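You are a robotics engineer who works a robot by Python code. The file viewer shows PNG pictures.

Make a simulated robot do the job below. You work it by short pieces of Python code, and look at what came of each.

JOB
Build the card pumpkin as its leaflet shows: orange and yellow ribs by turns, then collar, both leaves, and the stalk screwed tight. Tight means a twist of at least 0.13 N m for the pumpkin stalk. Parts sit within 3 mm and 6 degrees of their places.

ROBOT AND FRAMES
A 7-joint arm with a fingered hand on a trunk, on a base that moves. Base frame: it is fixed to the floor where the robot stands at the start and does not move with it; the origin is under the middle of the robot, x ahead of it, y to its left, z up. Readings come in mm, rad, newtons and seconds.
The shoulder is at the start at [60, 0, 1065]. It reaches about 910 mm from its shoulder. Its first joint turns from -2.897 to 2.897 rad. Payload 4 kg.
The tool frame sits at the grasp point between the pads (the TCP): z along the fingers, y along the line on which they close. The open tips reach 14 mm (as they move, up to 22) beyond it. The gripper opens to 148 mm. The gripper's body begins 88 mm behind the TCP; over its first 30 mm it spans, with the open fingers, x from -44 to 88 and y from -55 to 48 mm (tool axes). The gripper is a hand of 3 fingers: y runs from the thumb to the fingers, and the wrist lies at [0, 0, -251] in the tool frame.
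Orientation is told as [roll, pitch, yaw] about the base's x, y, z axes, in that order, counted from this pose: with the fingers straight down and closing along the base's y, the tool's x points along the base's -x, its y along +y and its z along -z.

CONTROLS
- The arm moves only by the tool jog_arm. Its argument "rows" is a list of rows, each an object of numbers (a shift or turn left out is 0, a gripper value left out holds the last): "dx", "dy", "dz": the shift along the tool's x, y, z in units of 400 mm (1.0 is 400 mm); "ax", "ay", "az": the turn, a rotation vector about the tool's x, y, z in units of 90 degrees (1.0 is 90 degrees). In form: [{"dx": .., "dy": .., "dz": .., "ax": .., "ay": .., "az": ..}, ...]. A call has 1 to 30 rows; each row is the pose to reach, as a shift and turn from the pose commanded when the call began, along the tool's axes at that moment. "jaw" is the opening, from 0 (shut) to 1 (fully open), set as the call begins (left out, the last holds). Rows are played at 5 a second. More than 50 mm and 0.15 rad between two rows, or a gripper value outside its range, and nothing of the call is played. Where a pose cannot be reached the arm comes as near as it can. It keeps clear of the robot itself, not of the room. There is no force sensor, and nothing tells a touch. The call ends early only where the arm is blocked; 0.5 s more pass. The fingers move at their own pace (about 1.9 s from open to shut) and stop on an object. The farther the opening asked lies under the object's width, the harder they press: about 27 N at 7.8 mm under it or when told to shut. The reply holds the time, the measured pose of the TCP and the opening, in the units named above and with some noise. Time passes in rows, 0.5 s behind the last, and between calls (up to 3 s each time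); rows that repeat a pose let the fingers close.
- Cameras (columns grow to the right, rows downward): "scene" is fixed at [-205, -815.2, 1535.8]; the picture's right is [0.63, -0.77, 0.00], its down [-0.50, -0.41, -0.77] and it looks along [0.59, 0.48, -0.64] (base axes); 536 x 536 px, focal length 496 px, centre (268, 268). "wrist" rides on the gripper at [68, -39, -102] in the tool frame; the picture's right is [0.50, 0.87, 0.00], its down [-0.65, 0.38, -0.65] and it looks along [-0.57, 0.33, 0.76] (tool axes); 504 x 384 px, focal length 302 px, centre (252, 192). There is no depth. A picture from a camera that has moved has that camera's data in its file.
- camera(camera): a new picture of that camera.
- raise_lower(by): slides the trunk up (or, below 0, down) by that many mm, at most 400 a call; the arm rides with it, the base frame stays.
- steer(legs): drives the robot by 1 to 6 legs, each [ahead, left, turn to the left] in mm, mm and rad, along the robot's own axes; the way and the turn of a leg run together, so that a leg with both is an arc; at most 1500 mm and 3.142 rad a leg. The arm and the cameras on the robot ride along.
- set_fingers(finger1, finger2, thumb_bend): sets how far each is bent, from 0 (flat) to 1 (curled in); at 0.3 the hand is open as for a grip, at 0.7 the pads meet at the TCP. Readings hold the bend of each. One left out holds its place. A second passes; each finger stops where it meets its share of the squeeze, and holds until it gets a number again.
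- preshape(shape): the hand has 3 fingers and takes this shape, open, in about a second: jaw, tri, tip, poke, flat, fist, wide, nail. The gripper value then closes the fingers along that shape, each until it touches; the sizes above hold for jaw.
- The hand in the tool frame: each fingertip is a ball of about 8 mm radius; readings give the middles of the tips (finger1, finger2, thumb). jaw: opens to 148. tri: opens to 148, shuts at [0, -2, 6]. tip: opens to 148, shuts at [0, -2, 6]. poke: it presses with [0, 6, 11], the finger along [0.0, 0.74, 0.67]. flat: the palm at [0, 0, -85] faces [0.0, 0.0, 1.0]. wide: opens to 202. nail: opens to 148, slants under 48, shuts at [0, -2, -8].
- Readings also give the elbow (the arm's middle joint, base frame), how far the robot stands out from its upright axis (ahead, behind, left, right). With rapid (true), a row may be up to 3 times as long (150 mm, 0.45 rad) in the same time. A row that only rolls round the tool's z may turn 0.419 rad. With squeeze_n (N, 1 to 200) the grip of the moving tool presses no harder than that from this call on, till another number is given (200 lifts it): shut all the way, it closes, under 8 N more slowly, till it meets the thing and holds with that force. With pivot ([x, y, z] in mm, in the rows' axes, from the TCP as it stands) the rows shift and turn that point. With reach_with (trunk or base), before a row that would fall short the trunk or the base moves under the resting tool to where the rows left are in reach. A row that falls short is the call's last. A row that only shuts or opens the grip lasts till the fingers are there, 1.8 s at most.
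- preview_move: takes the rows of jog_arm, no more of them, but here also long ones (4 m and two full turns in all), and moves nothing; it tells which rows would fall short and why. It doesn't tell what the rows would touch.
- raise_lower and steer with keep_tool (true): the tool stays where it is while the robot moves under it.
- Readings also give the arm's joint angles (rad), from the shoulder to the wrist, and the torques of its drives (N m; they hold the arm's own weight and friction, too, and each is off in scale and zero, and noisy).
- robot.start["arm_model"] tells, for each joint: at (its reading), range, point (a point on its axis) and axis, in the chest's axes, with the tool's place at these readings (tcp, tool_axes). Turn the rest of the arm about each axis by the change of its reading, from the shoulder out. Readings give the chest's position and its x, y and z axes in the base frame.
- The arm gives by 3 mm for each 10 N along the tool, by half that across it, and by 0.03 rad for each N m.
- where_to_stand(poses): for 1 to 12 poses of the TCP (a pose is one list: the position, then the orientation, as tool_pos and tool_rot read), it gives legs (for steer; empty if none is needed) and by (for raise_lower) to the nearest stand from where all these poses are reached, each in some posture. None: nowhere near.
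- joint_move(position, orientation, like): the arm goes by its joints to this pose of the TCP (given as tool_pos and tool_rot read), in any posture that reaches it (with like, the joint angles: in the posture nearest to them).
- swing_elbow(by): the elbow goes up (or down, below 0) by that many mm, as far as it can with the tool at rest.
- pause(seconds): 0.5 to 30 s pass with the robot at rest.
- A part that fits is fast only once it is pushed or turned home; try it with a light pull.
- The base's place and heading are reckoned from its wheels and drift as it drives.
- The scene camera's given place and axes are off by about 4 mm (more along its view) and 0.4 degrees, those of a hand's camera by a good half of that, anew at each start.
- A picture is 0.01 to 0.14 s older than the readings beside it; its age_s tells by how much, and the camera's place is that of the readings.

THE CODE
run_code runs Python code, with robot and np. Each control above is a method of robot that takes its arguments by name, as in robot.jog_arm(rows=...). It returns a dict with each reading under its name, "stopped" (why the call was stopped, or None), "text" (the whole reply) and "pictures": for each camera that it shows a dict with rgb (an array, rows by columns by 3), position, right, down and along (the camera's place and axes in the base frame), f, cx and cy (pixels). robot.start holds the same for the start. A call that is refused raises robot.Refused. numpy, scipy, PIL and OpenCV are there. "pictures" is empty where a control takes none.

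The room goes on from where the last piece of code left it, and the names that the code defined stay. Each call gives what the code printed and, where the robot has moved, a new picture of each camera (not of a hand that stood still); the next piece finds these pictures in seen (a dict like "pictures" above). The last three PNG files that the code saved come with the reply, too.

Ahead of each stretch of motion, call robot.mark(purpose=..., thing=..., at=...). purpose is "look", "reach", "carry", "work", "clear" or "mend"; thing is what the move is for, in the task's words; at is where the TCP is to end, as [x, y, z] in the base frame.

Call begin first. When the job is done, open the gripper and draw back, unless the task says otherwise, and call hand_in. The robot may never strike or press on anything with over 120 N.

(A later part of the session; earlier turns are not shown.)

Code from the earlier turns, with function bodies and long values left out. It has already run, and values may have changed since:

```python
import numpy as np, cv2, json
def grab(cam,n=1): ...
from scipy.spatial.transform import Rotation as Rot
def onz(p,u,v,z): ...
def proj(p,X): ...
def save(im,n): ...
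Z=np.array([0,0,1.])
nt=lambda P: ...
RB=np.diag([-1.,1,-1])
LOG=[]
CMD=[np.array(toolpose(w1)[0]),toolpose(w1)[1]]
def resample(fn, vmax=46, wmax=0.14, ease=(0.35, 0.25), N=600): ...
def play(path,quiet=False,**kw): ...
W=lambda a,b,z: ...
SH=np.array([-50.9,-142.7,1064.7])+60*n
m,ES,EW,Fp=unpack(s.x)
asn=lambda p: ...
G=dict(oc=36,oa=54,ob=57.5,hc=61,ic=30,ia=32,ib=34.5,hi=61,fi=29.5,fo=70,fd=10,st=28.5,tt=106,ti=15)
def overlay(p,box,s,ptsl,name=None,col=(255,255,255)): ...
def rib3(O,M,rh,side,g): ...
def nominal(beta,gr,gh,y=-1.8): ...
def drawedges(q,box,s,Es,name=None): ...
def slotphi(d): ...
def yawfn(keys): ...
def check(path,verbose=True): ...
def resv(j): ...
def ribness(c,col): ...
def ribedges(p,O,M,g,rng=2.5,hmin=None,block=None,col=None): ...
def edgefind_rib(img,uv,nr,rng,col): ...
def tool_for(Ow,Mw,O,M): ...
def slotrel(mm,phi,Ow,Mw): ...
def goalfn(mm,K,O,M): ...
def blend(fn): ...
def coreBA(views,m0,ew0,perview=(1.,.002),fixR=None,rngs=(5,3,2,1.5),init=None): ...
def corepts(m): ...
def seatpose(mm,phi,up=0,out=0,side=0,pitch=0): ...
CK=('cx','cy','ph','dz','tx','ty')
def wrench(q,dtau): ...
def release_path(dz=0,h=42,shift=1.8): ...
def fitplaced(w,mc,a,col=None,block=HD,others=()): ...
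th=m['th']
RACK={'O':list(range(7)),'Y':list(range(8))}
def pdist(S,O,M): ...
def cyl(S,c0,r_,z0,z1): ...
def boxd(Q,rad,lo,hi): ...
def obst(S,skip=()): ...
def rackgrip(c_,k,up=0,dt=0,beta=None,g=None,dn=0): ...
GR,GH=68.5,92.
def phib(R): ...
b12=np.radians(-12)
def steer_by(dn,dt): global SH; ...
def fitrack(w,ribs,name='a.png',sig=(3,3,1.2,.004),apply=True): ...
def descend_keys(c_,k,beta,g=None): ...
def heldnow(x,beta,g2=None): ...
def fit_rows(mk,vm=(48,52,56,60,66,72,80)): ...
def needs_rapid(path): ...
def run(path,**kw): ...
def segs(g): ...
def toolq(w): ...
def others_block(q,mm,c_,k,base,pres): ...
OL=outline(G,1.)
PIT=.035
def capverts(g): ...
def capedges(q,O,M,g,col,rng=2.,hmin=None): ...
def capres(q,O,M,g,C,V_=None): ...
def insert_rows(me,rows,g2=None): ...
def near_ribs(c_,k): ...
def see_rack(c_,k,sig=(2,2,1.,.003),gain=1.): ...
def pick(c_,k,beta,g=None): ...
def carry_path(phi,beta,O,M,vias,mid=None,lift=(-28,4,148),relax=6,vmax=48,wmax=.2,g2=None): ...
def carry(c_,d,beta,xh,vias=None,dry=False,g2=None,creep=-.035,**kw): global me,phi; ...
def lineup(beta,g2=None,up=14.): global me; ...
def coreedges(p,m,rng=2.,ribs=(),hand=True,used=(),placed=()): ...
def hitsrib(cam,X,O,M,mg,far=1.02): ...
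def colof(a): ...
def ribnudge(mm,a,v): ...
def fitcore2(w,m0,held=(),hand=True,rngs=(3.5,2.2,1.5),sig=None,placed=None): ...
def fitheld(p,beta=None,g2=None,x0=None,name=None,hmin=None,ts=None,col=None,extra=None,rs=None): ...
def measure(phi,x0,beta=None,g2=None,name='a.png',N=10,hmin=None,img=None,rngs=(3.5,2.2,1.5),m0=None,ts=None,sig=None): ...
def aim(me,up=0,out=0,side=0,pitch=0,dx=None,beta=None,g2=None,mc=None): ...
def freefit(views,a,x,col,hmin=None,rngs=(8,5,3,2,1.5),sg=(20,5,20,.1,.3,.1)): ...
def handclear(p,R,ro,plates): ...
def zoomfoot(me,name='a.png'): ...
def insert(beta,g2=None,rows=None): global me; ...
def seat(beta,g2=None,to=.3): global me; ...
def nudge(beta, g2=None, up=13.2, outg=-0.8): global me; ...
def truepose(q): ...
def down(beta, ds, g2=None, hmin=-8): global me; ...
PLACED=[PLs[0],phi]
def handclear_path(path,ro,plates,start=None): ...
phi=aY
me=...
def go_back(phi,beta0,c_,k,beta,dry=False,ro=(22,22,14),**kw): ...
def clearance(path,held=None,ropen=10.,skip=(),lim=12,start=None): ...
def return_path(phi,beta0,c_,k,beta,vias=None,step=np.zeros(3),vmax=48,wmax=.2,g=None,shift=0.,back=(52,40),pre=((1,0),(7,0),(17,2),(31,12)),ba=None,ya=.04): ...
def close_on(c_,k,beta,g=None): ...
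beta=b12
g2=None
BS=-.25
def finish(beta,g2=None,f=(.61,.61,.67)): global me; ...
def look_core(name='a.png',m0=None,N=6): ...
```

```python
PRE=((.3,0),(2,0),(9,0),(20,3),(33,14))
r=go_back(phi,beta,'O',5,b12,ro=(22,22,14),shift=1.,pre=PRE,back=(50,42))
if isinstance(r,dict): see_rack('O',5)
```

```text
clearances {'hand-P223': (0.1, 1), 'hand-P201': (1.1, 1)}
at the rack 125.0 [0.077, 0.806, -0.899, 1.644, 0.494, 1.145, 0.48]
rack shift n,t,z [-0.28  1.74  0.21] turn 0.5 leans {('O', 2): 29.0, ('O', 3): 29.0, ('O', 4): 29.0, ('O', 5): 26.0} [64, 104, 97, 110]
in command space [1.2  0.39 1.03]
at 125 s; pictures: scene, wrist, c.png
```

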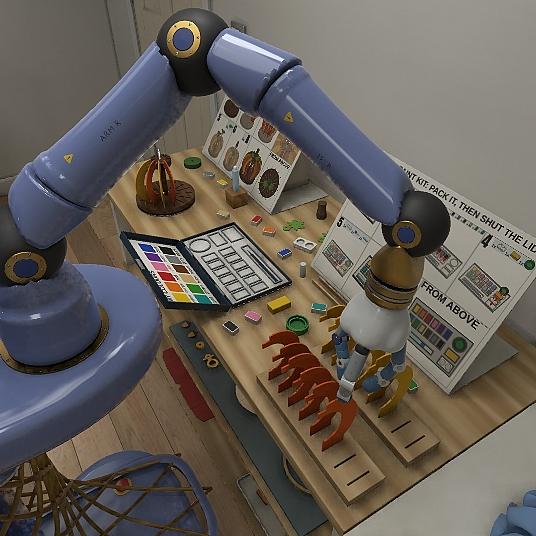

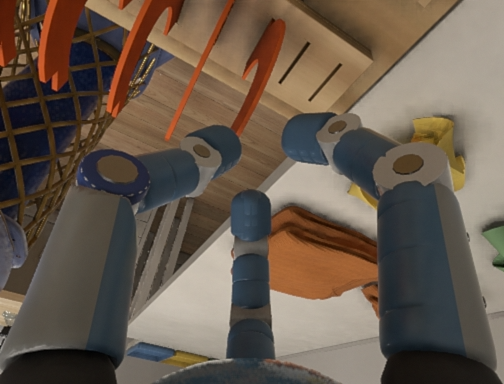

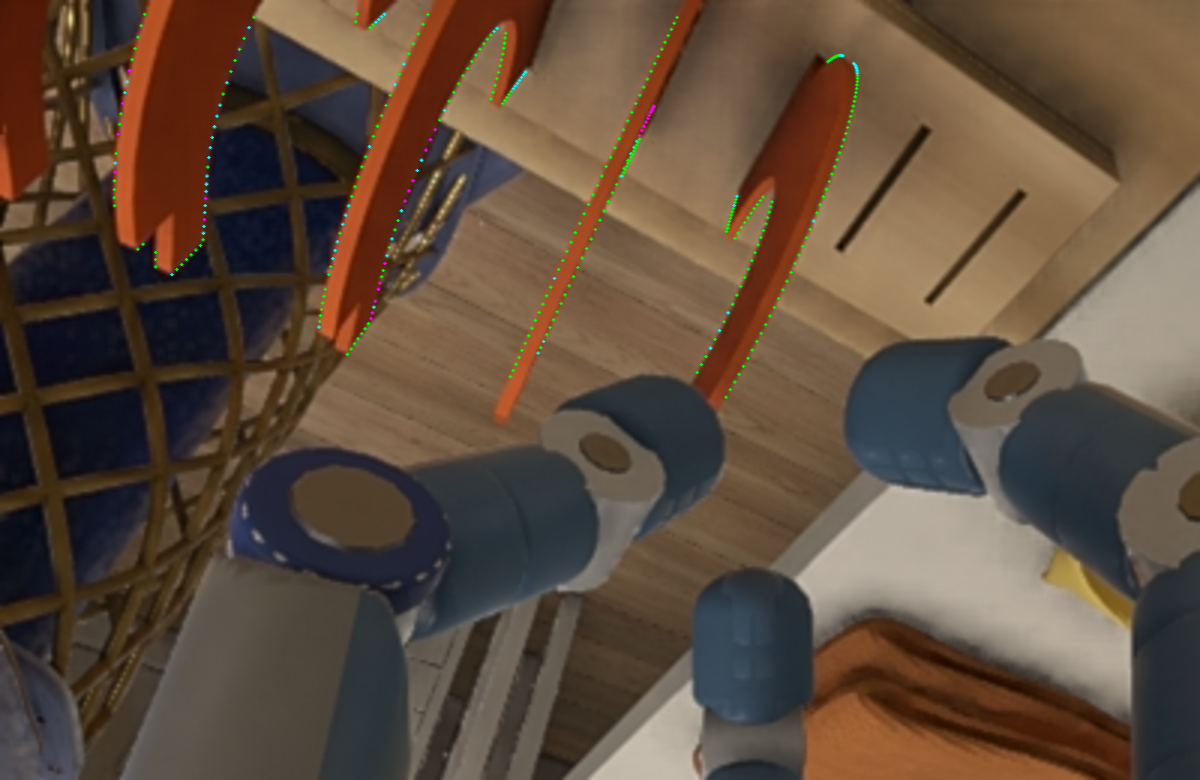

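```python
def scene_check(name='c.png'):
    s=grab('scene',6);q=asn(s);box=(120,135,210,225)
    pts=[rib3(*seatpose(m,a,up=-1),OL[::3],np.zeros(len(OL[::3])),G) for a in PLACED[-2:]]
    q=dict(q);q['rgb']=(255*(q['rgb']/255.)**.7).astype(np.uint8)
    save(np.hstack([overlay(q,box,6,pts,None,[(0,255,0),(0,200,255)]),overlay(q,box,6,[])]),name)
scene_check()
beta=b12
xh=pick('O',5,beta)
if np.abs(xh[:3]).max()<2.5 and np.abs(xh[3:]).max()<.06: me_=carry('O',178.1,beta,xh,creep=-.018)
```

```text
clearances {'hand-O5': (2.5, 5), 'hand-O4': (-0.3, 5)}
closed 0.2 [[5.6, 4.7, 5.7], [-6.4, 4.4, 5.9], [-0.3, -9.5, 6.3]] 127.8
held [-0.86  0.17 -0.27] [-0.49 -2.65 -7.81] 127 0.1
clearances {'hand-O4': (5.0, 1), 'rib-disc': (5.6, 29), 'rib-P201': (8.9, 28), 'rib-hub': (8.0, 29), 'hand-P201': (10.7, 29)}
at the core 134.0 [-1.189, 0.944, -0.087, 1.124, -0.187, 1.004, -0.316]
held [-0.58  0.31 -0.08] [-78.62  29.12  -6.56] 151 0.11 | core [-0.2  -0.6  -1.91 -0.73 -1.32 -0.38] 72 0.09 | arm [ 2.19  0.13 -2.07]
  out/side/up  foot in [-4.6  -7.98 20.56] foot out [-4.67 -7.81 18.15] tab [ 1.68 -1.69 21.03] grip [ 1.41 -1.64 17.9 ] {201: [0.1, 0.2, -0.2, 0.6], 223: [-0.0, 0.1, -0.9, 0.6], 246: [0.1, -0.1, -1.1, 0.2], 268: [0.1, 0.0, 0.5, 0.8]}
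at 134 s; pictures: scene, wrist, c.png, b.png, a.png
```

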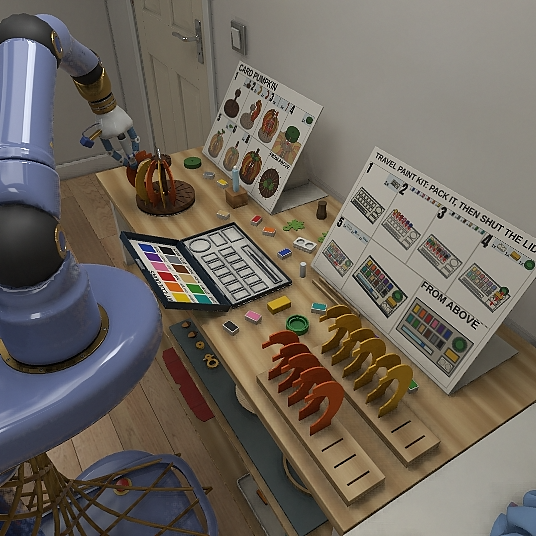

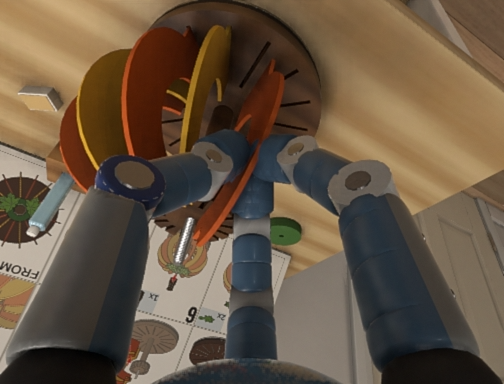

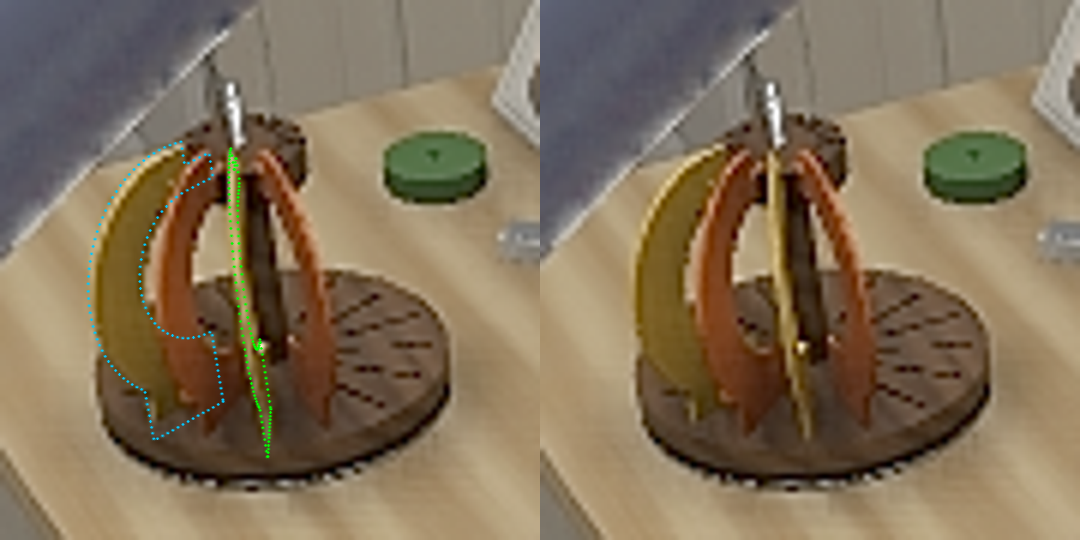

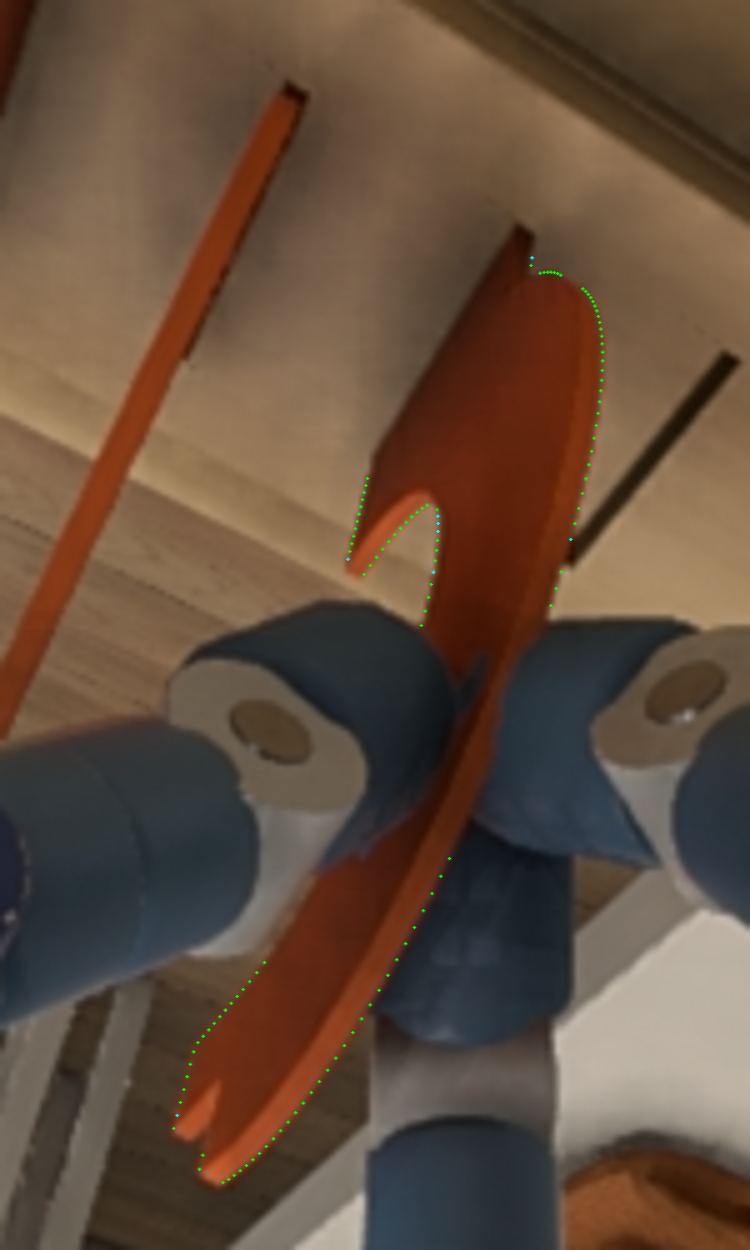

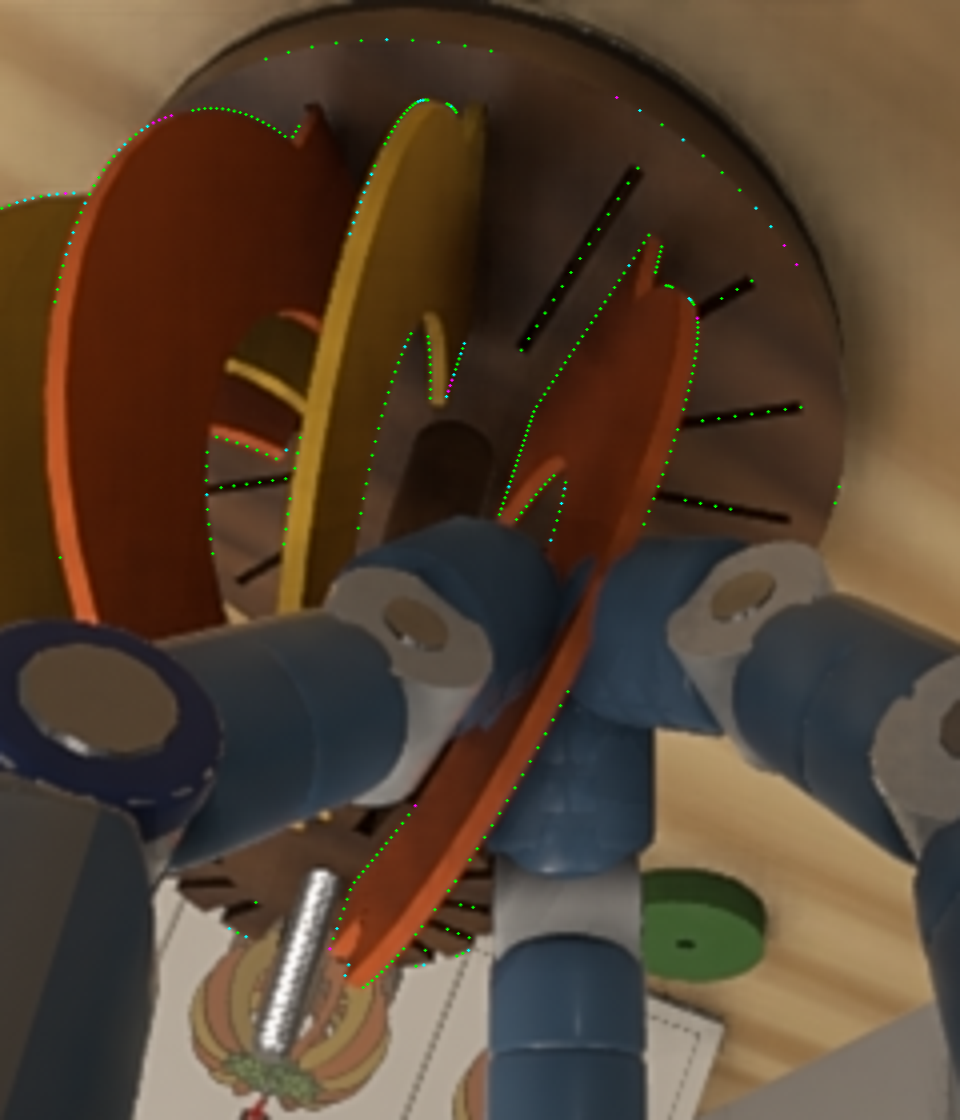

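```python
print(lineup(beta,g2,up=14.8))
```

```text
held [-0.6   0.36  0.1 ] [-79.72  26.86  -6.73] 102 0.1 | core [-1.12 -1.85  2.49 -0.17  0.29  1.79] 77 0.11 | arm [ 0.98 -0.81 -1.26]
  out/side/up  foot in [-1.14 -0.21 15.96] foot out [-1.17 -0.35 14.41] tab [ 2.91 -0.26 16.42] grip [ 2.76 -0.43 14.41] {201: [0.2, 0.2, -0.1, 0.9], 223: [0.1, 0.1, -0.8, 1.0], 246: [0.1, -0.1, -1.1, -0.1], 268: [0.1, 0.0, 0.5, 1.0]}
[ 0.04 -0.1  -0.01]
at 135 s; pictures: scene, wrist, a.png
```

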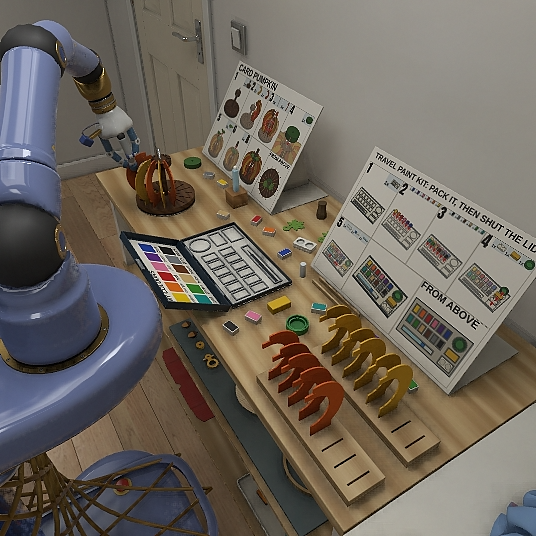

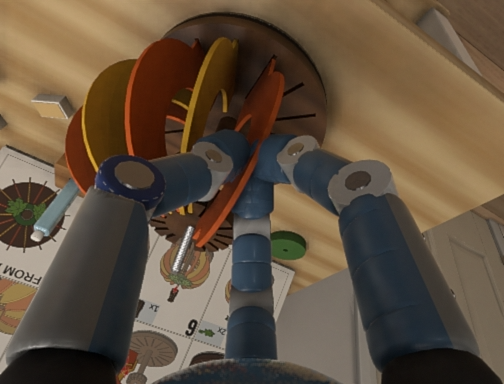

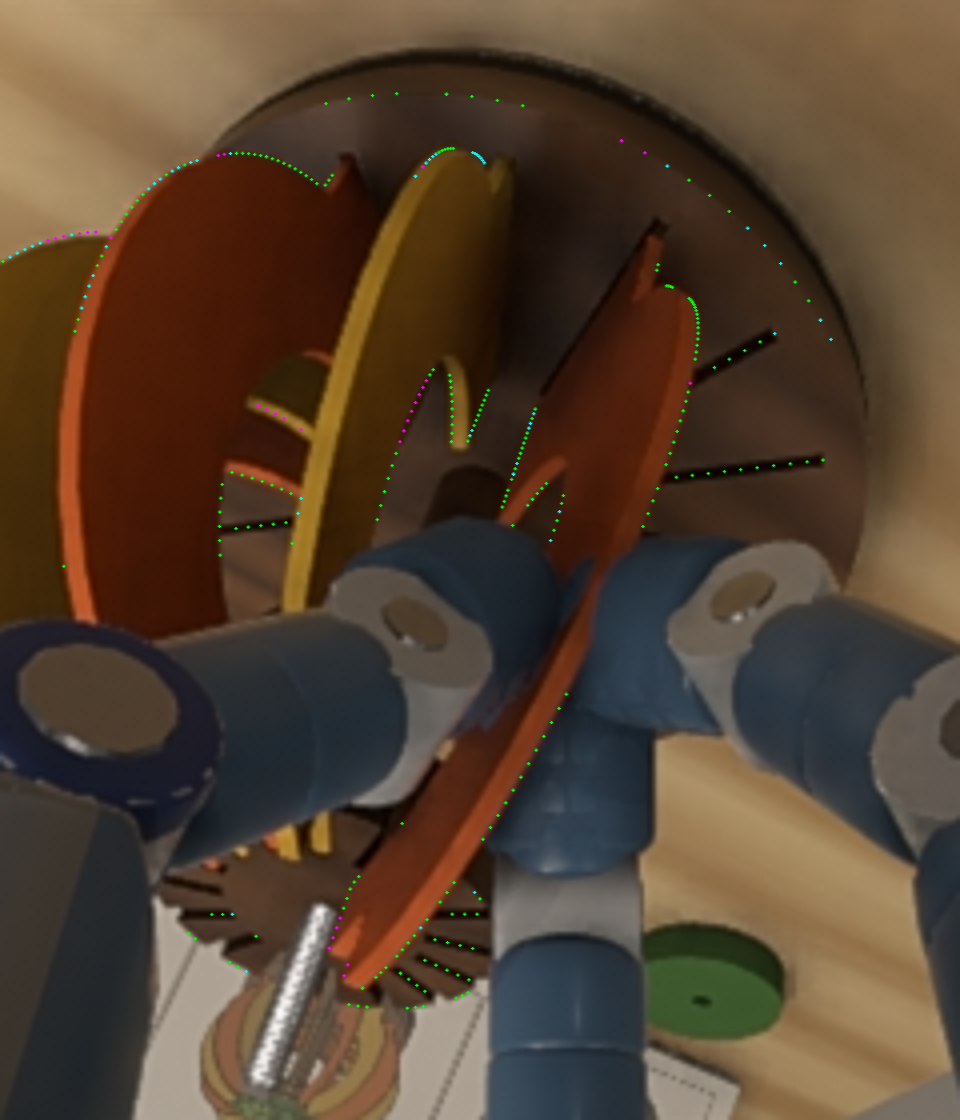

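```python
def enter(beta,g2=None):
    rel=me['rel'];d=rel[1,2]-9.5;o=float(np.clip(-.7-rel[1,0],-.3,.9))
    F=down(beta,[(d*.33,o*.3,0),(d*.66,o*.8,0),(d,o,0),(d,o,0)],g2)
    return me['rel'][1,2]<10.5 and np.linalg.norm(F)<3.5 and abs(me['rel'][1,1]-BS)<.9
def deeper(beta,g2=None):
    rel=me['rel'];d=rel[1,2]-5.2;sd=float(np.clip(BS-rel[2,1],-.5,.5));sd=sd if abs(sd)>.25 else 0.
    F=down(beta,[(d*.3,0,sd),(d*.65,0,sd),(d,0,sd),(d,0,sd)],g2,hmin=-4)
    return me['rel'][1,2]<6.3 and np.linalg.norm(F)<3.5 and np.abs(me['rel'][:3,1]-BS).max()<1.
def insert(beta,g2=None,lined=False):
    rel=me['rel'];pit=(rel[0,2]-rel[1,2])/41.
    if not lined and (abs(rel[0,1]-rel[1,1])>.35 or abs(rel[2,1]-rel[1,1])>.6 or not .018<pit<.05 or abs(rel[1,1]-BS)>2.5 or abs(rel[1,0]+1.3)>1.4):
        e=lineup(beta,g2,up=14.8);rel=me['rel']
        if abs(e[0]-e[1])>.45 or abs(e[2]-e[1])>.9 or abs(e[1])>1.5: print('STOP after lineup');return False
    e=nudge(beta,g2,up=13.4)
    if abs(e[1])>.33 or abs(e[0])>.55 or abs(e[2])>.9 or not -2.2<me['rel'][1,0]<.2: print('STOP after nudge',e);zoomfoot(me,'b.png');return False
    if not enter(beta,g2): print('STOP after enter');zoomfoot(me,'b.png');return False
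    if not deeper(beta,g2): print('STOP after deeper');return False
    return finish(beta,g2)
print(insert(beta,g2,lined=True))
```

```text
held [-0.59  0.37  0.14] [-79.72  26.71  -5.99] 102 0.11 | core [-0.84 -0.75  0.23  0.04 -0.55  0.37] 76 0.1 | arm [ 1.25  0.38 -0.37]
  out/side/up  foot in [-1.32 -0.34 14.91] foot out [-1.35 -0.38 13.33] tab [ 2.81 -0.36 15.37] grip [ 2.65 -0.42 13.33] {201: [0.2, 0.2, -0.1, 0.8], 223: [0.0, 0.1, -0.9, 0.9], 246: [0.1, -0.1, -1.1, -0.2], 268: [0.1, 0.0, 0.5, 0.9]}
held [-0.57  0.34  0.08] [-80.04  27.69  -5.32] 101 0.09 | core [-0.43 -0.82 -0.5   0.54 -1.33  0.11] 84 0.11 | arm [ 1.96  0.05 -0.13]
  out/side/up  foot in [-1.2  -0.37 10.85] foot out [-1.24 -0.39  9.23] tab [ 3.05 -0.29 11.33] grip [ 2.89 -0.32  9.22] {201: [0.1, 0.3, -0.2, 0.6], 223: [-0.0, 0.1, -0.9, 0.8], 246: [0.1, -0.1, -1.1, -0.2], 268: [0.1, 0.0, 0.5, 0.9]}
force [ 0.12 -0.21 -0.21]
held [-0.76  0.33  0.13] [-79.38  22.53  -3.99] 99 0.09 | core [-1.22 -1.1   0.38 -0.59 -0.13  1.  ] 90 0.08 | arm [ 0.89 -0.2  -0.88]
  out/side/up  foot in [-0.51 -0.35  6.98] foot out [-0.54 -0.3   5.56] tab [ 3.18 -0.27  7.4 ] grip [ 3.05 -0.2   5.57] {201: [0.2, 0.3, -0.2, 0.6], 223: [-0.0, 0.1, -0.8, 0.9], 246: [0.1, -0.0, -1.1, -0.0], 268: [0.1, 0.0, 0.5, 0.8]}
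force [ 0.05  0.16 -0.1 ]
force [ 0.11 -0.02 -0.55]
held [-0.87  0.28  0.06] [-77.36  22.17  -4.63] 92 0.11 | core [-0.98 -1.73 -2.57 -0.13  0.58  0.64] 74 0.13 | arm [ 0.82 -0.48 -0.78]
  out/side/up  foot in [-0.77 -0.12 -0.66] foot out [-0.78 -0.03 -0.99] tab [ 0.08 -0.43 -0.55] grip [ 0.06 -0.3  -0.98] {201: [0.1, 0.2, -0.2, 0.4], 223: [-0.1, 0.1, -0.9, 0.7], 246: [0.0, -0.0, -1.1, -0.2], 268: [0.1, 0.0, 0.5, 0.9]}
[[13.0, 6.6, 5.6], [-14.2, 8.3, 6.2], [0.2, -15.5, 7.2]] [0.67, 0.66, 0.67]
{178: [-0.3, 0.1, -0.1, 0.1], 201: [0.2, 0.2, -0.1, 0.6], 223: [-0.0, 0.1, -0.9, 0.8], 246: [0.1, -0.1, -1.1, 0.2], 268: [0.1, 0.0, 0.5, 0.9]} [-1.02 -1.65 -0.   -0.12 -0.    0.  ]
True
at 139 s; pictures: scene, wrist, a.png
```

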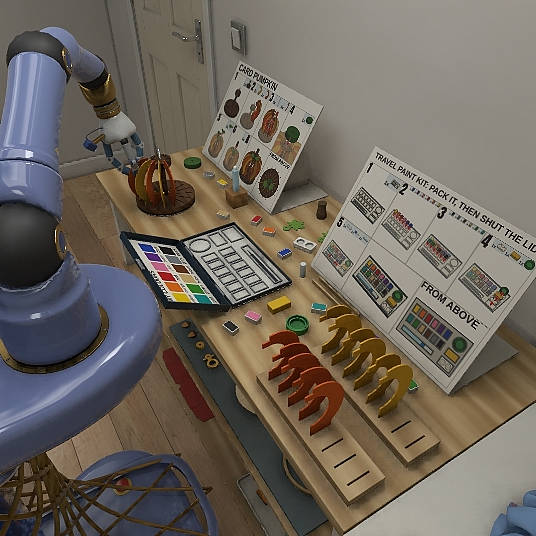

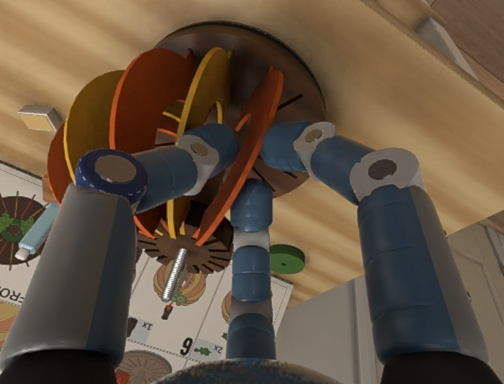

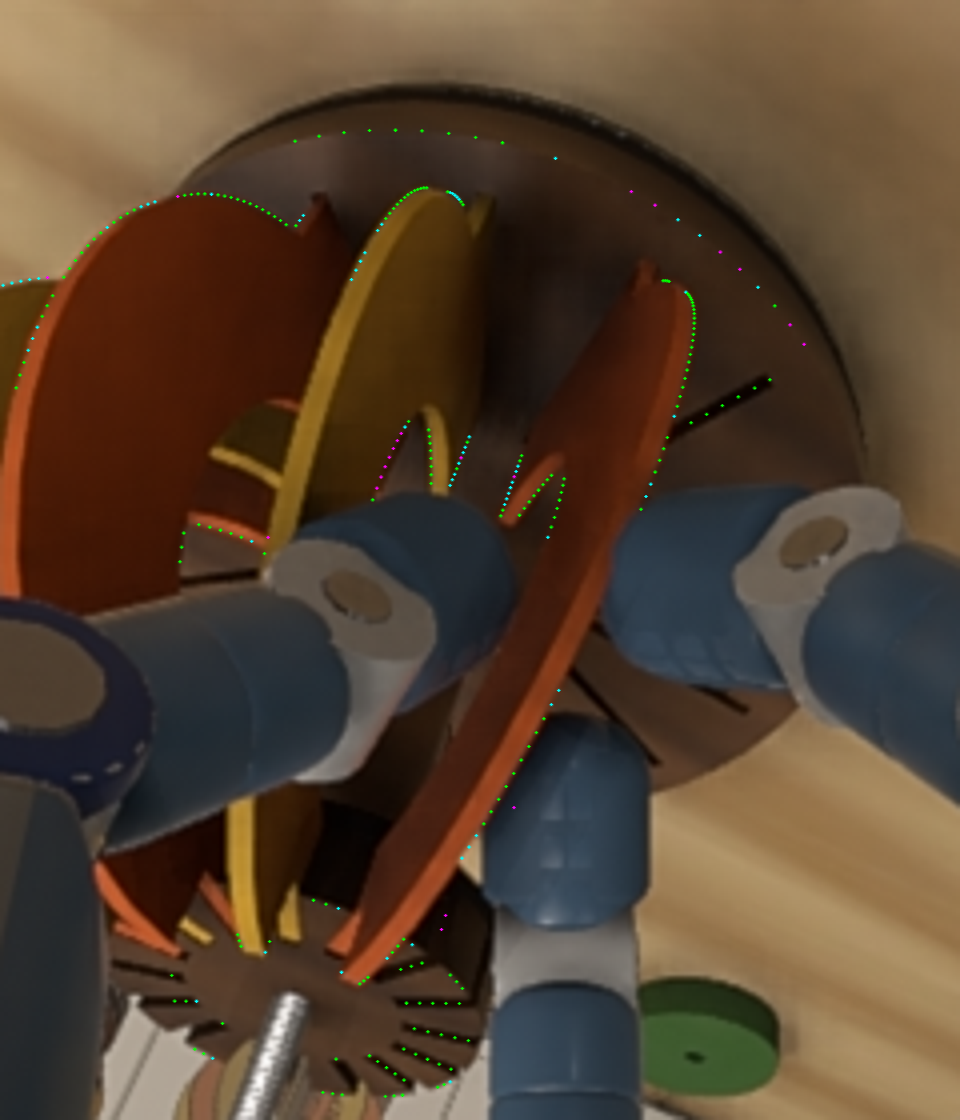

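```python
r=go_back(phi,beta,'Y',5,b12,ro=(22,22,14),shift=1.,pre=PRE,back=(45,45))
if isinstance(r,dict):
    see_rack('Y',5);scene_check('a.png')
    p0=rackgrip('Y',5,beta=b12);print(check([p0]))
    On,Mn=nominal(b12,GR,GH)
    for v in [(-.1,66,75,0),(0,34,25,0),(0,19,-.5,0),(0,0,0,0)]:
        p,R=tool_for(*seatpose(m,slotphi(155.6)+v[0],*v[1:4]),On,Mn);print(v,np.linalg.norm(p-251*R[:,2]-SH))
```

```text
clearances {'hand-P201': (0.4, 1), 'hand-P178': (2.2, 1)}
at the rack 145.3 [0.175, 1.011, -0.785, 1.134, 0.518, 1.381, 0.702]
rack shift n,t,z [-2.43  0.11 -1.6 ] turn 1.2 leans {('Y', 2): -29.0, ('Y', 3): 30.0, ('Y', 4): -32.0, ('Y', 5): 24.0, ('O', 2): 34.0, ('O', 3): 30.0, ('O', 4): 27.0} [64, 90, 69, 103, 84, 54, 20]
in command space [-1.33  1.17 -0.57]
1 rows: every row is in reach | sim end [ 0.18  1.09 -0.76  1.16  0.55  1.28  0.7 ]
True
(-0.1, 66, 75, 0) 672.076071447652
(0, 34, 25, 0) 645.2914190856812
(0, 19, -0.5, 0) 643.670000911549
(0, 0, 0, 0) 642.4687430832495
at 145 s; pictures: scene, wrist, c.png, a.png
```

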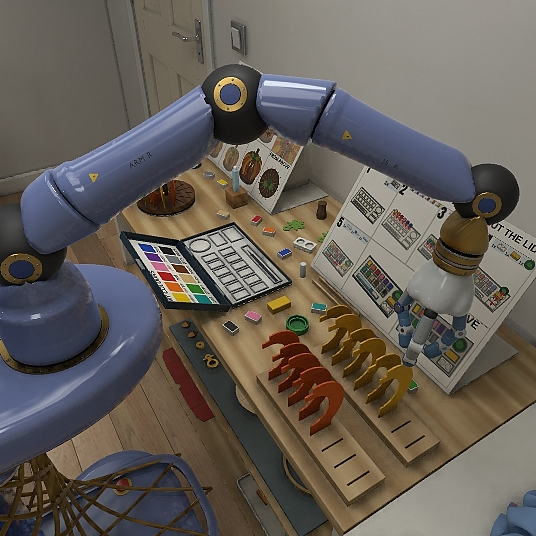

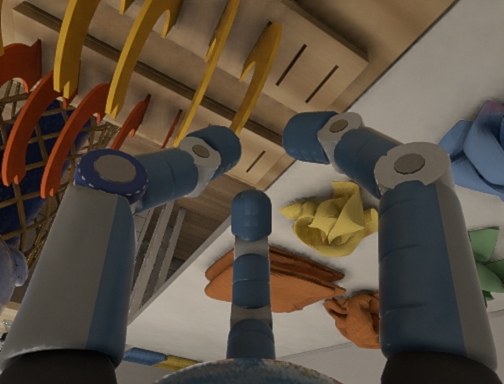

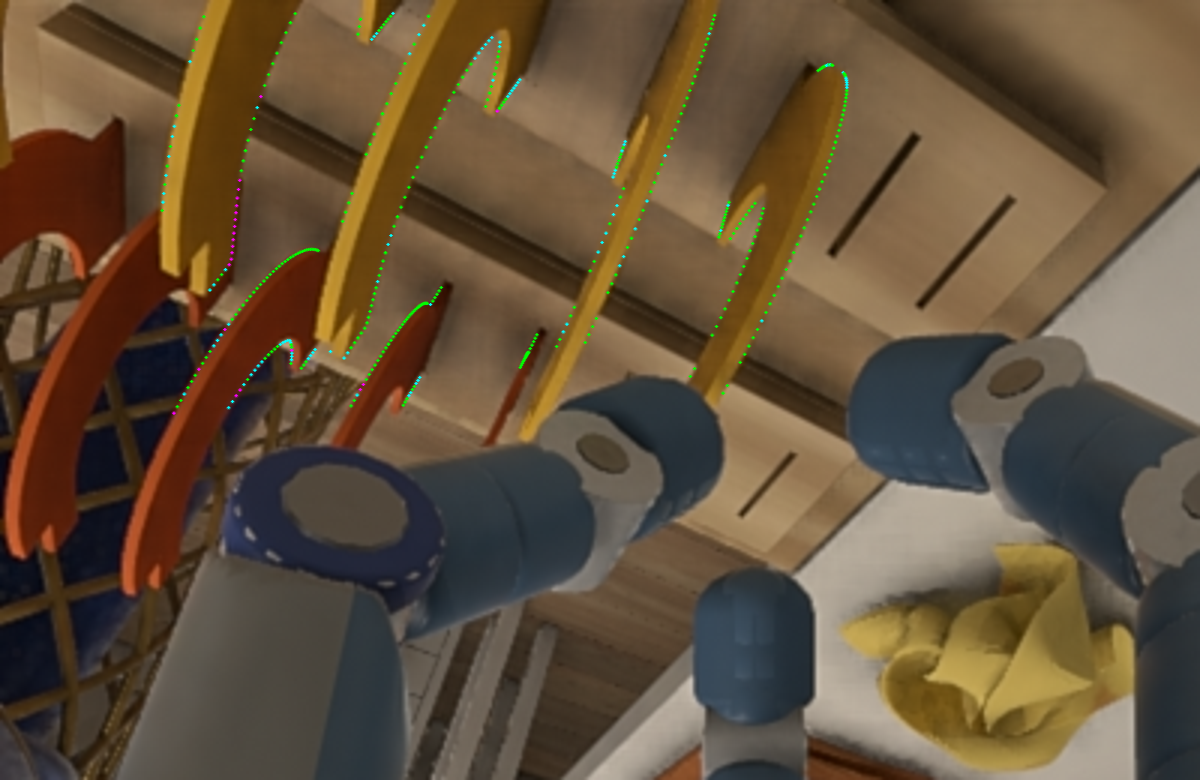

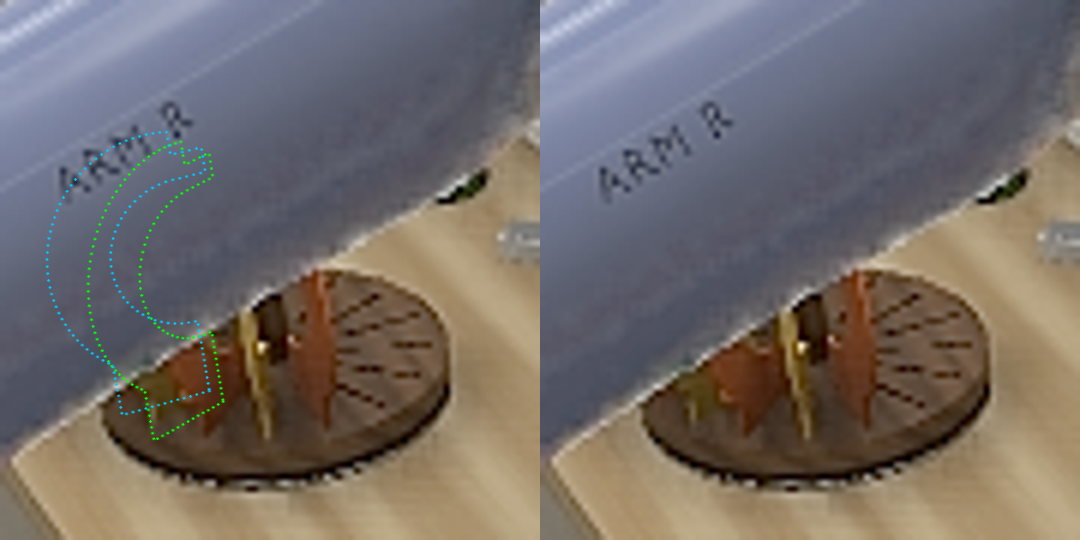

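```python
print(nt(SH))
def wd(p,R,tb,nb=80): return np.linalg.norm(p-251*R[:,2]-W(nb,tb,1135))
np.set_printoptions(linewidth=200)
for b in (-12,-8):
    On,Mn=nominal(np.radians(b),GR,GH);print('beta',b,'  tb:',[-150,-105,-70,-35,0,40])
    for d in (155.6,133.1,110.6,88.1,65.6,43.1,20.6,-1.9,-24.4,-46.9):
        p,R=tool_for(*seatpose(m,slotphi(d),15,0,0,PIT),On,Mn);print(d,[round(wd(p,R,tb)) for tb in(-150,-105,-70,-35,0,40)],'wrist',nt(p-251*R[:,2]).round())
    for c_ in 'YO':
        for k in RACK[c_]:
            p,R=rackgrip(c_,k,30,beta=np.radians(b));print(c_,k,[round(wd(p,R,tb)) for tb in(-150,-105,-70,-35,0,40)])
for l in LOG[-40::4]:
    p=np.array(l['tool_pos']);R=Rot.from_euler('xyz',l['tool_rot']).as_matrix()@RB;print(round(np.linalg.norm(p-251*R[:,2]-SH)),l['joint angles'][3],end='; ')
```

```text
[  79.27 -220.22 1134.5 ]
beta -12   tb: [-150, -105, -70, -35, 0, 40]
155.6 [579, 539, 509, 479, 450, 418] wrist [ 335.  368. 1178.]
133.1 [631, 592, 561, 532, 503, 471] wrist [ 366.  411. 1178.]
110.6 [677, 638, 609, 580, 551, 520] wrist [ 411.  439. 1178.]
88.1 [711, 673, 645, 617, 590, 561] wrist [ 463.  447. 1178.]
65.6 [730, 694, 667, 641, 616, 589] wrist [ 515.  434. 1178.]
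43.1 [732, 699, 674, 650, 627, 602] wrist [ 558.  403. 1178.]
20.6 [718, 687, 664, 642, 621, 599] wrist [ 585.  358. 1178.]
-1.9 [688, 659, 638, 618, 599, 580] wrist [ 593.  306. 1178.]
-24.4 [645, 618, 598, 580, 563, 547] wrist [ 581.  254. 1178.]
-46.9 [594, 568, 549, 532, 517, 502] wrist [ 550.  212. 1178.]
Y 0 [553, 572, 589, 608, 628, 653]
Y 1 [566, 588, 606, 626, 648, 673]
Y 2 [581, 605, 625, 646, 668, 695]
Y 3 [598, 623, 644, 666, 689, 717]
Y 4 [615, 642, 664, 687, 711, 740]
Y 5 [634, 662, 685, 709, 734, 764]
O 0 [450, 474, 494, 516, 540, 568]
O 1 [466, 492, 514, 538, 562, 592]
O 2 [485, 512, 536, 560, 586, 616]
O 3 [504, 534, 558, 583, 610, 641]
O 4 [525, 556, 581, 608, 635, 667]
beta -8   tb: [-150, -105, -70, -35, 0, 40]
155.6 [581, 541, 511, 482, 454, 423] wrist [ 351.  361. 1182.]
133.1 [626, 587, 557, 528, 500, 469] wrist [ 378.  398. 1182.]
110.6 [666, 628, 599, 570, 543, 512] wrist [ 417.  422. 1182.]
88.1 [696, 659, 631, 604, 577, 548] wrist [ 463.  429. 1182.]
65.6 [713, 678, 651, 625, 600, 573] wrist [ 508.  418. 1182.]
43.1 [715, 682, 657, 632, 609, 585] wrist [ 545.  391. 1182.]
20.6 [702, 671, 647, 625, 604, 582] wrist [ 569.  352. 1182.]
-1.9 [675, 646, 624, 604, 585, 565] wrist [ 576.  306. 1182.]
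-24.4 [638, 610, 589, 570, 553, 535] wrist [ 565.  262. 1182.]
-46.9 [593, 566, 546, 528, 512, 496] wrist [ 538.  224. 1182.]
Y 0 [537, 557, 575, 594, 614, 639]
Y 1 [551, 573, 592, 613, 634, 660]
Y 2 [566, 590, 611, 632, 655, 682]
Y 3 [583, 609, 630, 653, 677, 705]
Y 4 [601, 628, 651, 675, 699, 728]
Y 5 [620, 649, 673, 697, 722, 752]
O 0 [435, 460, 481, 504, 528, 557]
O 1 [452, 479, 502, 526, 551, 581]
O 2 [471, 500, 523, 548, 575, 605]
O 3 [491, 521, 546, 572, 599, 631]
O 4 [512, 544, 570, 597, 624, 657]
510 1.607; 507 1.623; 515 1.588; 401 2.063; 400 2.07; 619 0.976; 552 1.398; 557 1.37; 598 1.124; 612 1.026;
at 145 s; pictures: none, as the robot has not moved
```

```python
def lift_path(beta,lift=(-28,4,148),relax=6):
    p0,R0_=CMD[0].copy(),CMD[1].copy();rl=np.radians(relax)
    pre=[(p0+Z*5,R0_),(p0+Z*14,R0_),(p0+Z*29,R0_)]
    fn=yawfn([(pre[-1][0],th,beta),(p0+W(lift[0]*.3,0,85),th,beta+rl*.6),(p0+W(*lift),th,beta+rl)])
    return pre+resample(fn,vmax=40,ease=(.6,.25))
def carry_path2(phi,beta,O,M,vias,mid=None,relax=6,vmax=48,wmax=.2,g2=None,lift=None):
    a,R0_=CMD[0].copy(),CMD[1].copy();rl=np.radians(relax)
    On,Mn=nominal(beta,*(g2 or (GR,GH)));K=[]
    for v in vias:
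        p,R=tool_for(*seatpose(m,phi+v[0],*v[1:4]),On,Mn);K.append((p,phi+v[0],beta+np.radians(v[4] if len(v)>4 else 0)))
    b=K[0][0];yaw=K[0][1]-th;A,B=nt(a),nt(b)
    mid=mid or [(W(min(A[0],440)+max(0,420-A[0]),A[1]+.3*(B[1]-A[1]),A[2]+4),.3),(W(.5*(450+B[0]),A[1]+.72*(B[1]-A[1]),max(A[2]-22,B[2])),.74)]
    keys=[(a,th,beta+rl)]+[(v[0],th+v[1]*yaw,beta+rl*(1-v[1])+(K[0][2]-beta)*v[1]+np.radians(v[2] if len(v)>2 else 0)) for v in mid]+K
    fn=yawfn(keys);pe,Re=tool_for(*seatpose(m,phi+vias[-1][0],*vias[-1][1:4],pitch=PIT),O,M);pn,Rn=fn(1);ps,Rs=fn(0)
    d1,r1=pe-pn,Rot.from_matrix(Rn.T@Re).as_rotvec();r0=Rot.from_matrix(Rs.T@R0_).as_rotvec()
    def g(x):
        p,R=fn(x);k=x**2;return p+d1*k,R@Rot.from_rotvec(r1*k+r0*(1-x)**2).as_matrix()
    return resample(g,vmax=vmax,wmax=wmax,ease=(.35,.17))
def carry(c_,d,beta,xh,vias=None,dry=False,g2=None,creep=-.035,lifted=False,**kw):
    global me,phi
    phi=slotphi(d);xp=xh+np.array([0,.3,0,creep,0,-.008]);O,M=heldnow(xp,beta,g2)
    vias=vias or [(-.1,66,75,0),(0,34,25,0),(0,19,-.5,0)];mk=carry_path2 if lifted else carry_path
    path=fit_rows(lambda **k:mk(phi,beta,O,M,vias,g2=g2,**kw,**k));cl=clearance(path,(O,M));N=len(path)
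    bad=[a for a,b in cl.items() if b[1]>3 and b[0]<(4.5 if b[1]>=N-4 else 8)]
    if not check(path,dry) or bad or dry: print('NOT RUN',bad,N);return path
    robot.mark(purpose='carry',thing=('orange' if c_=='O' else 'yellow')+' rib',at=tool_for(*seatpose(m,phi),O,M)[0].tolist())
    r=run(path);print('at the core',r['time_s'],r['joint angles'])
    me=measure(phi,xp,beta,g2,rngs=(6,4,2.2,1.5),ts=.45);return me
beta=b12
xh=pick('Y',5,beta)
if np.abs(xh[:3]).max()<2.5 and np.abs(xh[3:]).max()<.06:
    path=lift_path(beta);cl=clearance(path,heldnow(xh,beta))
    if check(path):
        robot.mark(purpose='carry',thing='yellow rib',at=tool_for(*seatpose(m,slotphi(155.6)),*heldnow(xh,beta))[0].tolist())
        r=run(path);print(nt(CMD[0]))
        clearance([(CMD[0]+W(0,120,0),CMD[1])],heldnow(xh,beta),lim=40)
        w=grab('wrist',6);x,O,M,E,rr=fitheld(w,beta,None,x0=xh,name='b.png',col='Y',ts=.45);print('held',x[:3],x[3:]*1e3,len(rr))
```

```text
clearances {'hand-Y4': (-5.2, 5), 'hand-Y5': (2.6, 5)}
closed 1.8 [[6.3, 5.1, 5.4], [-6.4, 3.8, 5.1], [-0.1, -8.9, 5.8]] 148.1
held [-0.19  0.81  0.05] [-15.38  -2.85   1.14] 126 0.1
clearances {'hand-Y4': (5.0, 1)}
8 rows: every row is in reach | sim end [ 0.13  0.76 -0.84  1.28  0.47  1.39  0.64]
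[ 502.74 -527.89 1064.17]
clearances {'rib-Y3': (15.4, 1), 'rib-Y4': (15.0, 1), 'rib-Y2': (15.0, 1), 'rib-Y1': (16.4, 1), 'rib-Y0': (35.6, 1)}
held [-0.09  1.09 -0.07] [-36.25  -6.41   0.52] 164
at 150 s; pictures: scene, wrist, b.png
```

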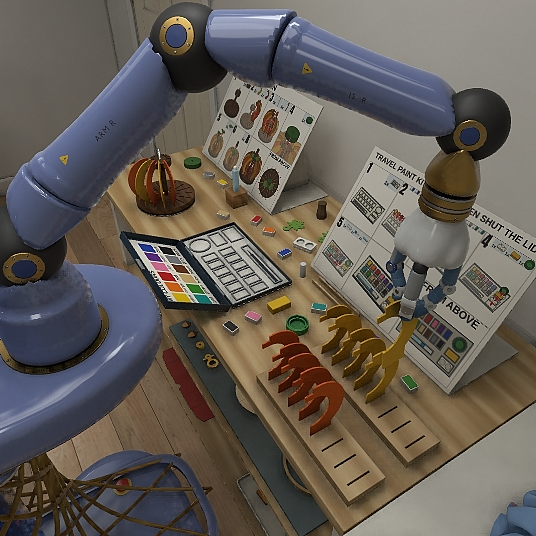

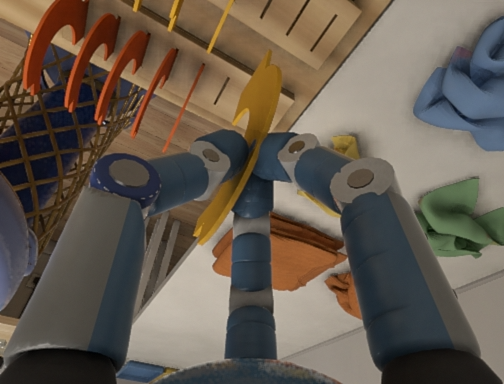

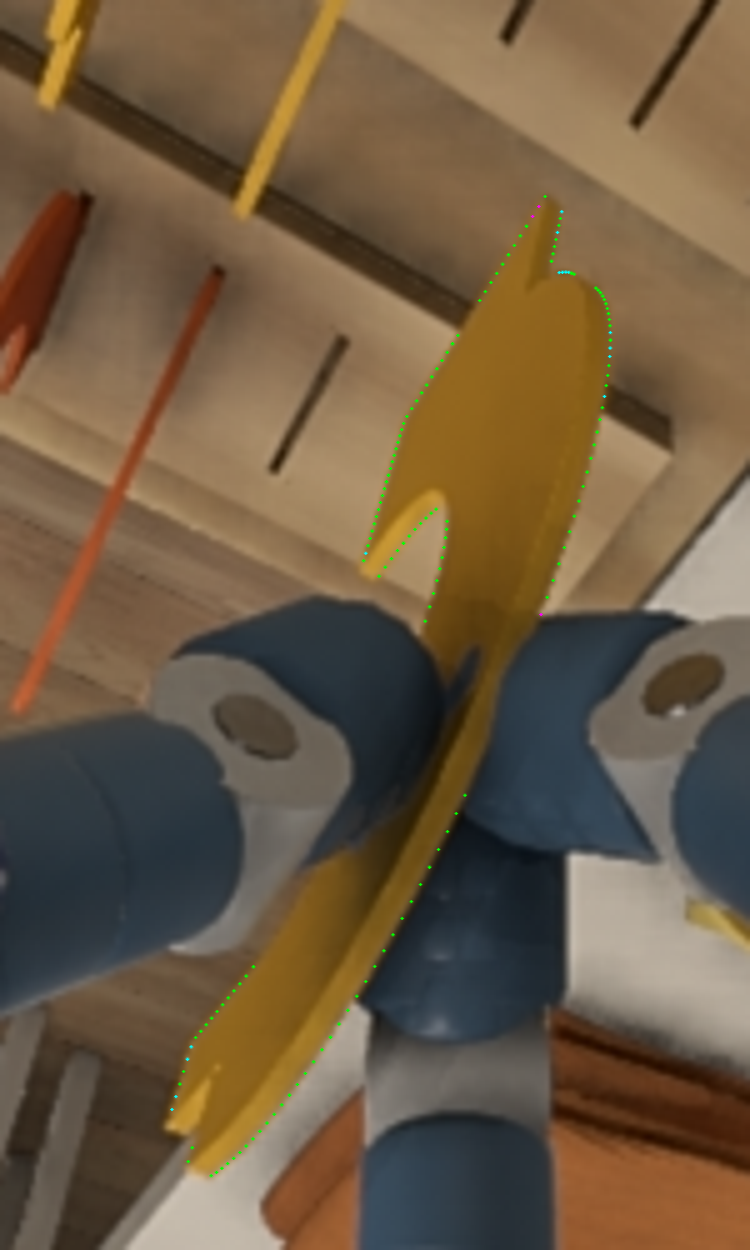

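```python
s=grab('scene',4);q=asn(s);bx=np.array(LOG[-1]['robot x, y, heading'][:2]);aa=np.linspace(0,2*np.pi,200)
E=np.array([[161.5,325],[150,296],[125,277],[75,265],[150,352],[100,388],[50,412],[5,427]])
def f(x):
    C=np.c_[bx[0]+x[0]*np.cos(aa),bx[1]+x[0]*np.sin(aa),np.full(200,x[1])];uv=proj(q,C)
    return np.array([np.linalg.norm(uv-e,axis=1).min() for e in E])
best=sorted([(np.mean(f([R_,z_])),R_,z_) for R_ in range(150,300,5) for z_ in range(700,1050,10)])[:5];print(best)
_,R_,z_=best[0]
C=np.c_[bx[0]+R_*np.cos(aa),bx[1]+R_*np.sin(aa),np.full(200,z_)]
save(overlay(q,(0,200,330,480),3,[C,C+W(0,120,0),np.array([W(277,t_,885) for t_ in np.linspace(-175,105,40)])],None,[(0,255,0),(255,0,0),(255,255,0)]),'a.png')
```

```text
[(np.float64(11.724717949061446), 195, 1010), (np.float64(11.740844797221843), 190, 1010), (np.float64(11.786759881953582), 190, 1000), (np.float64(12.108177007134419), 185, 1000), (np.float64(12.120457413356425), 195, 1000)]
at 150 s; pictures: a.png
```

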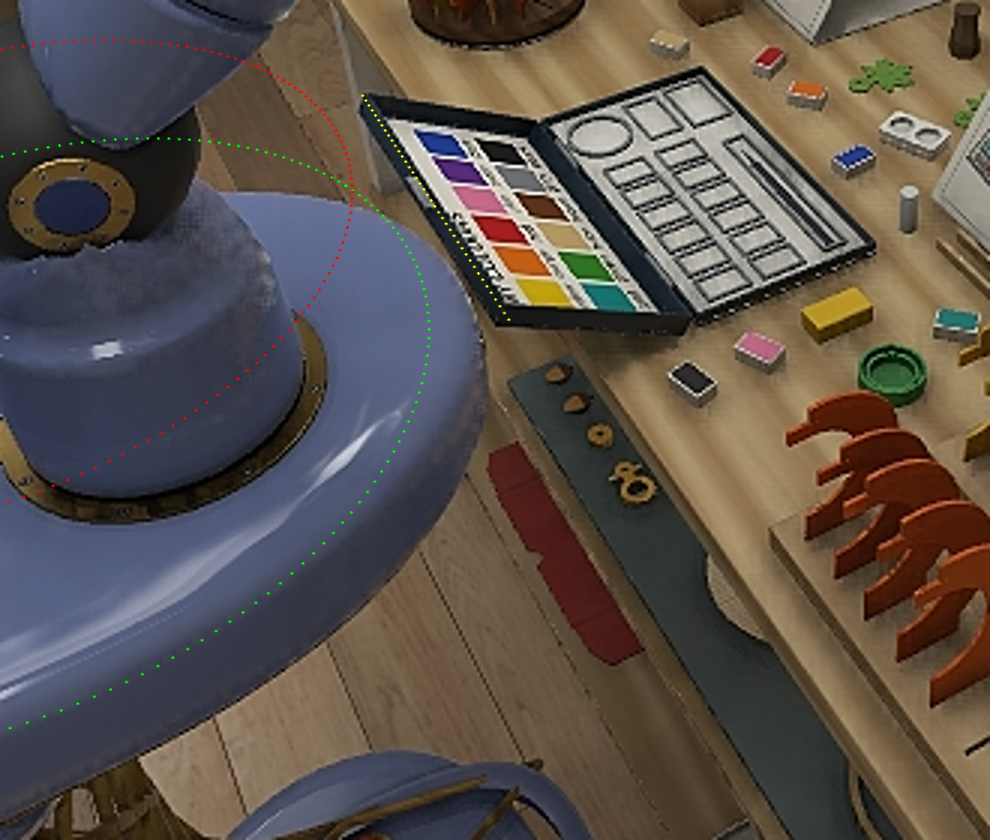

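```python
for z_ in (860,900,940):
    print(z_,[nt(onz(q,e,z_))[:2].round().tolist() for e in E])
print([l.get('stands out') for l in LOG[:6]]);print(robot.start.get('stands out'))
print(robot.where_to_stand(poses=[list(map(float,np.r_[W(520,420,930),0,0,0]))])['text'])
```

```text
Traceback (most recent call last):
  File "code105", line 3, in <module>
    print(z_,[nt(onz(q,e,z_))[:2].round().tolist() for e in E])
                 ~~~^^^^^^^^
TypeError: onz() missing 1 required positional argument: 'z'
at 150 s; pictures: none, as the robot has not moved
```

```python
for z_ in (860,900,940):
    print(z_,[nt(onz(q,e[0],e[1],z_))[:2].round().tolist() for e in E])
print([l.get('stands out') for l in LOG[:6]]);print(robot.start.get('stands out'))
```

```text
860 [[252.0, -187.0], [263.0, -101.0], [239.0, -19.0], [161.0, 74.0], [210.0, -238.0], [112.0, -269.0], [31.0, -273.0], [-34.0, -265.0]]
900 [[242.0, -226.0], [252.0, -145.0], [230.0, -68.0], [156.0, 20.0], [203.0, -274.0], [110.0, -303.0], [34.0, -307.0], [-27.0, -299.0]]
940 [[233.0, -265.0], [242.0, -189.0], [221.0, -117.0], [152.0, -34.0], [195.0, -310.0], [109.0, -336.0], [37.0, -340.0], [-20.0, -333.0]]
[[261.0, 324.0, 314.0, 476.0], [444.0, 324.0, 450.0, 312.0], [614.0, 324.0, 521.0, 312.0], [534.0, 324.0, 314.0, 312.0], [467.0, 324.0, 314.0, 499.0], [551.0, 324.0, 314.0, 501.0]]
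[261.0, 285.0, 306.0, 476.0]
at 150 s; pictures: none, as the robot has not moved
```

```python
r=steer_by(0,120)
w=grab('wrist',6);x,O,M,E,rr=fitheld(w,beta,None,x0=x,col='Y',ts=.45);print('held',x[:3],x[3:]*1e3,len(rr))
me_=carry('Y',155.6,beta,x+np.array([0,-.3,0,0,0,.008]),creep=-.006,lifted=True)
```

```text
t 151.9 stopped None pos [335.4, -551.4, 1063.8] rot [-0.003, -0.106, 2.796] w 2.4 q [0.119, 0.764, -0.853, 1.29, 0.48, 1.396, 0.635] chest [-13.3, -101.2, 1134.7]
base [ 22.08 -97.66   0.  ] -0.336
held [-0.2   1.31  0.03] [-41.72  -1.93  -1.42] 139
clearances {'rib-P201': (0.4, 17), 'rib-P178': (1.0, 18), 'rib-disc': (5.6, 23), 'rib-hub': (8.0, 23), 'hand-P178': (11.2, 23)}
NOT RUN [('rib', 'P201'), ('rib', 'P178')] 23
at 152 s; pictures: scene, wrist
```

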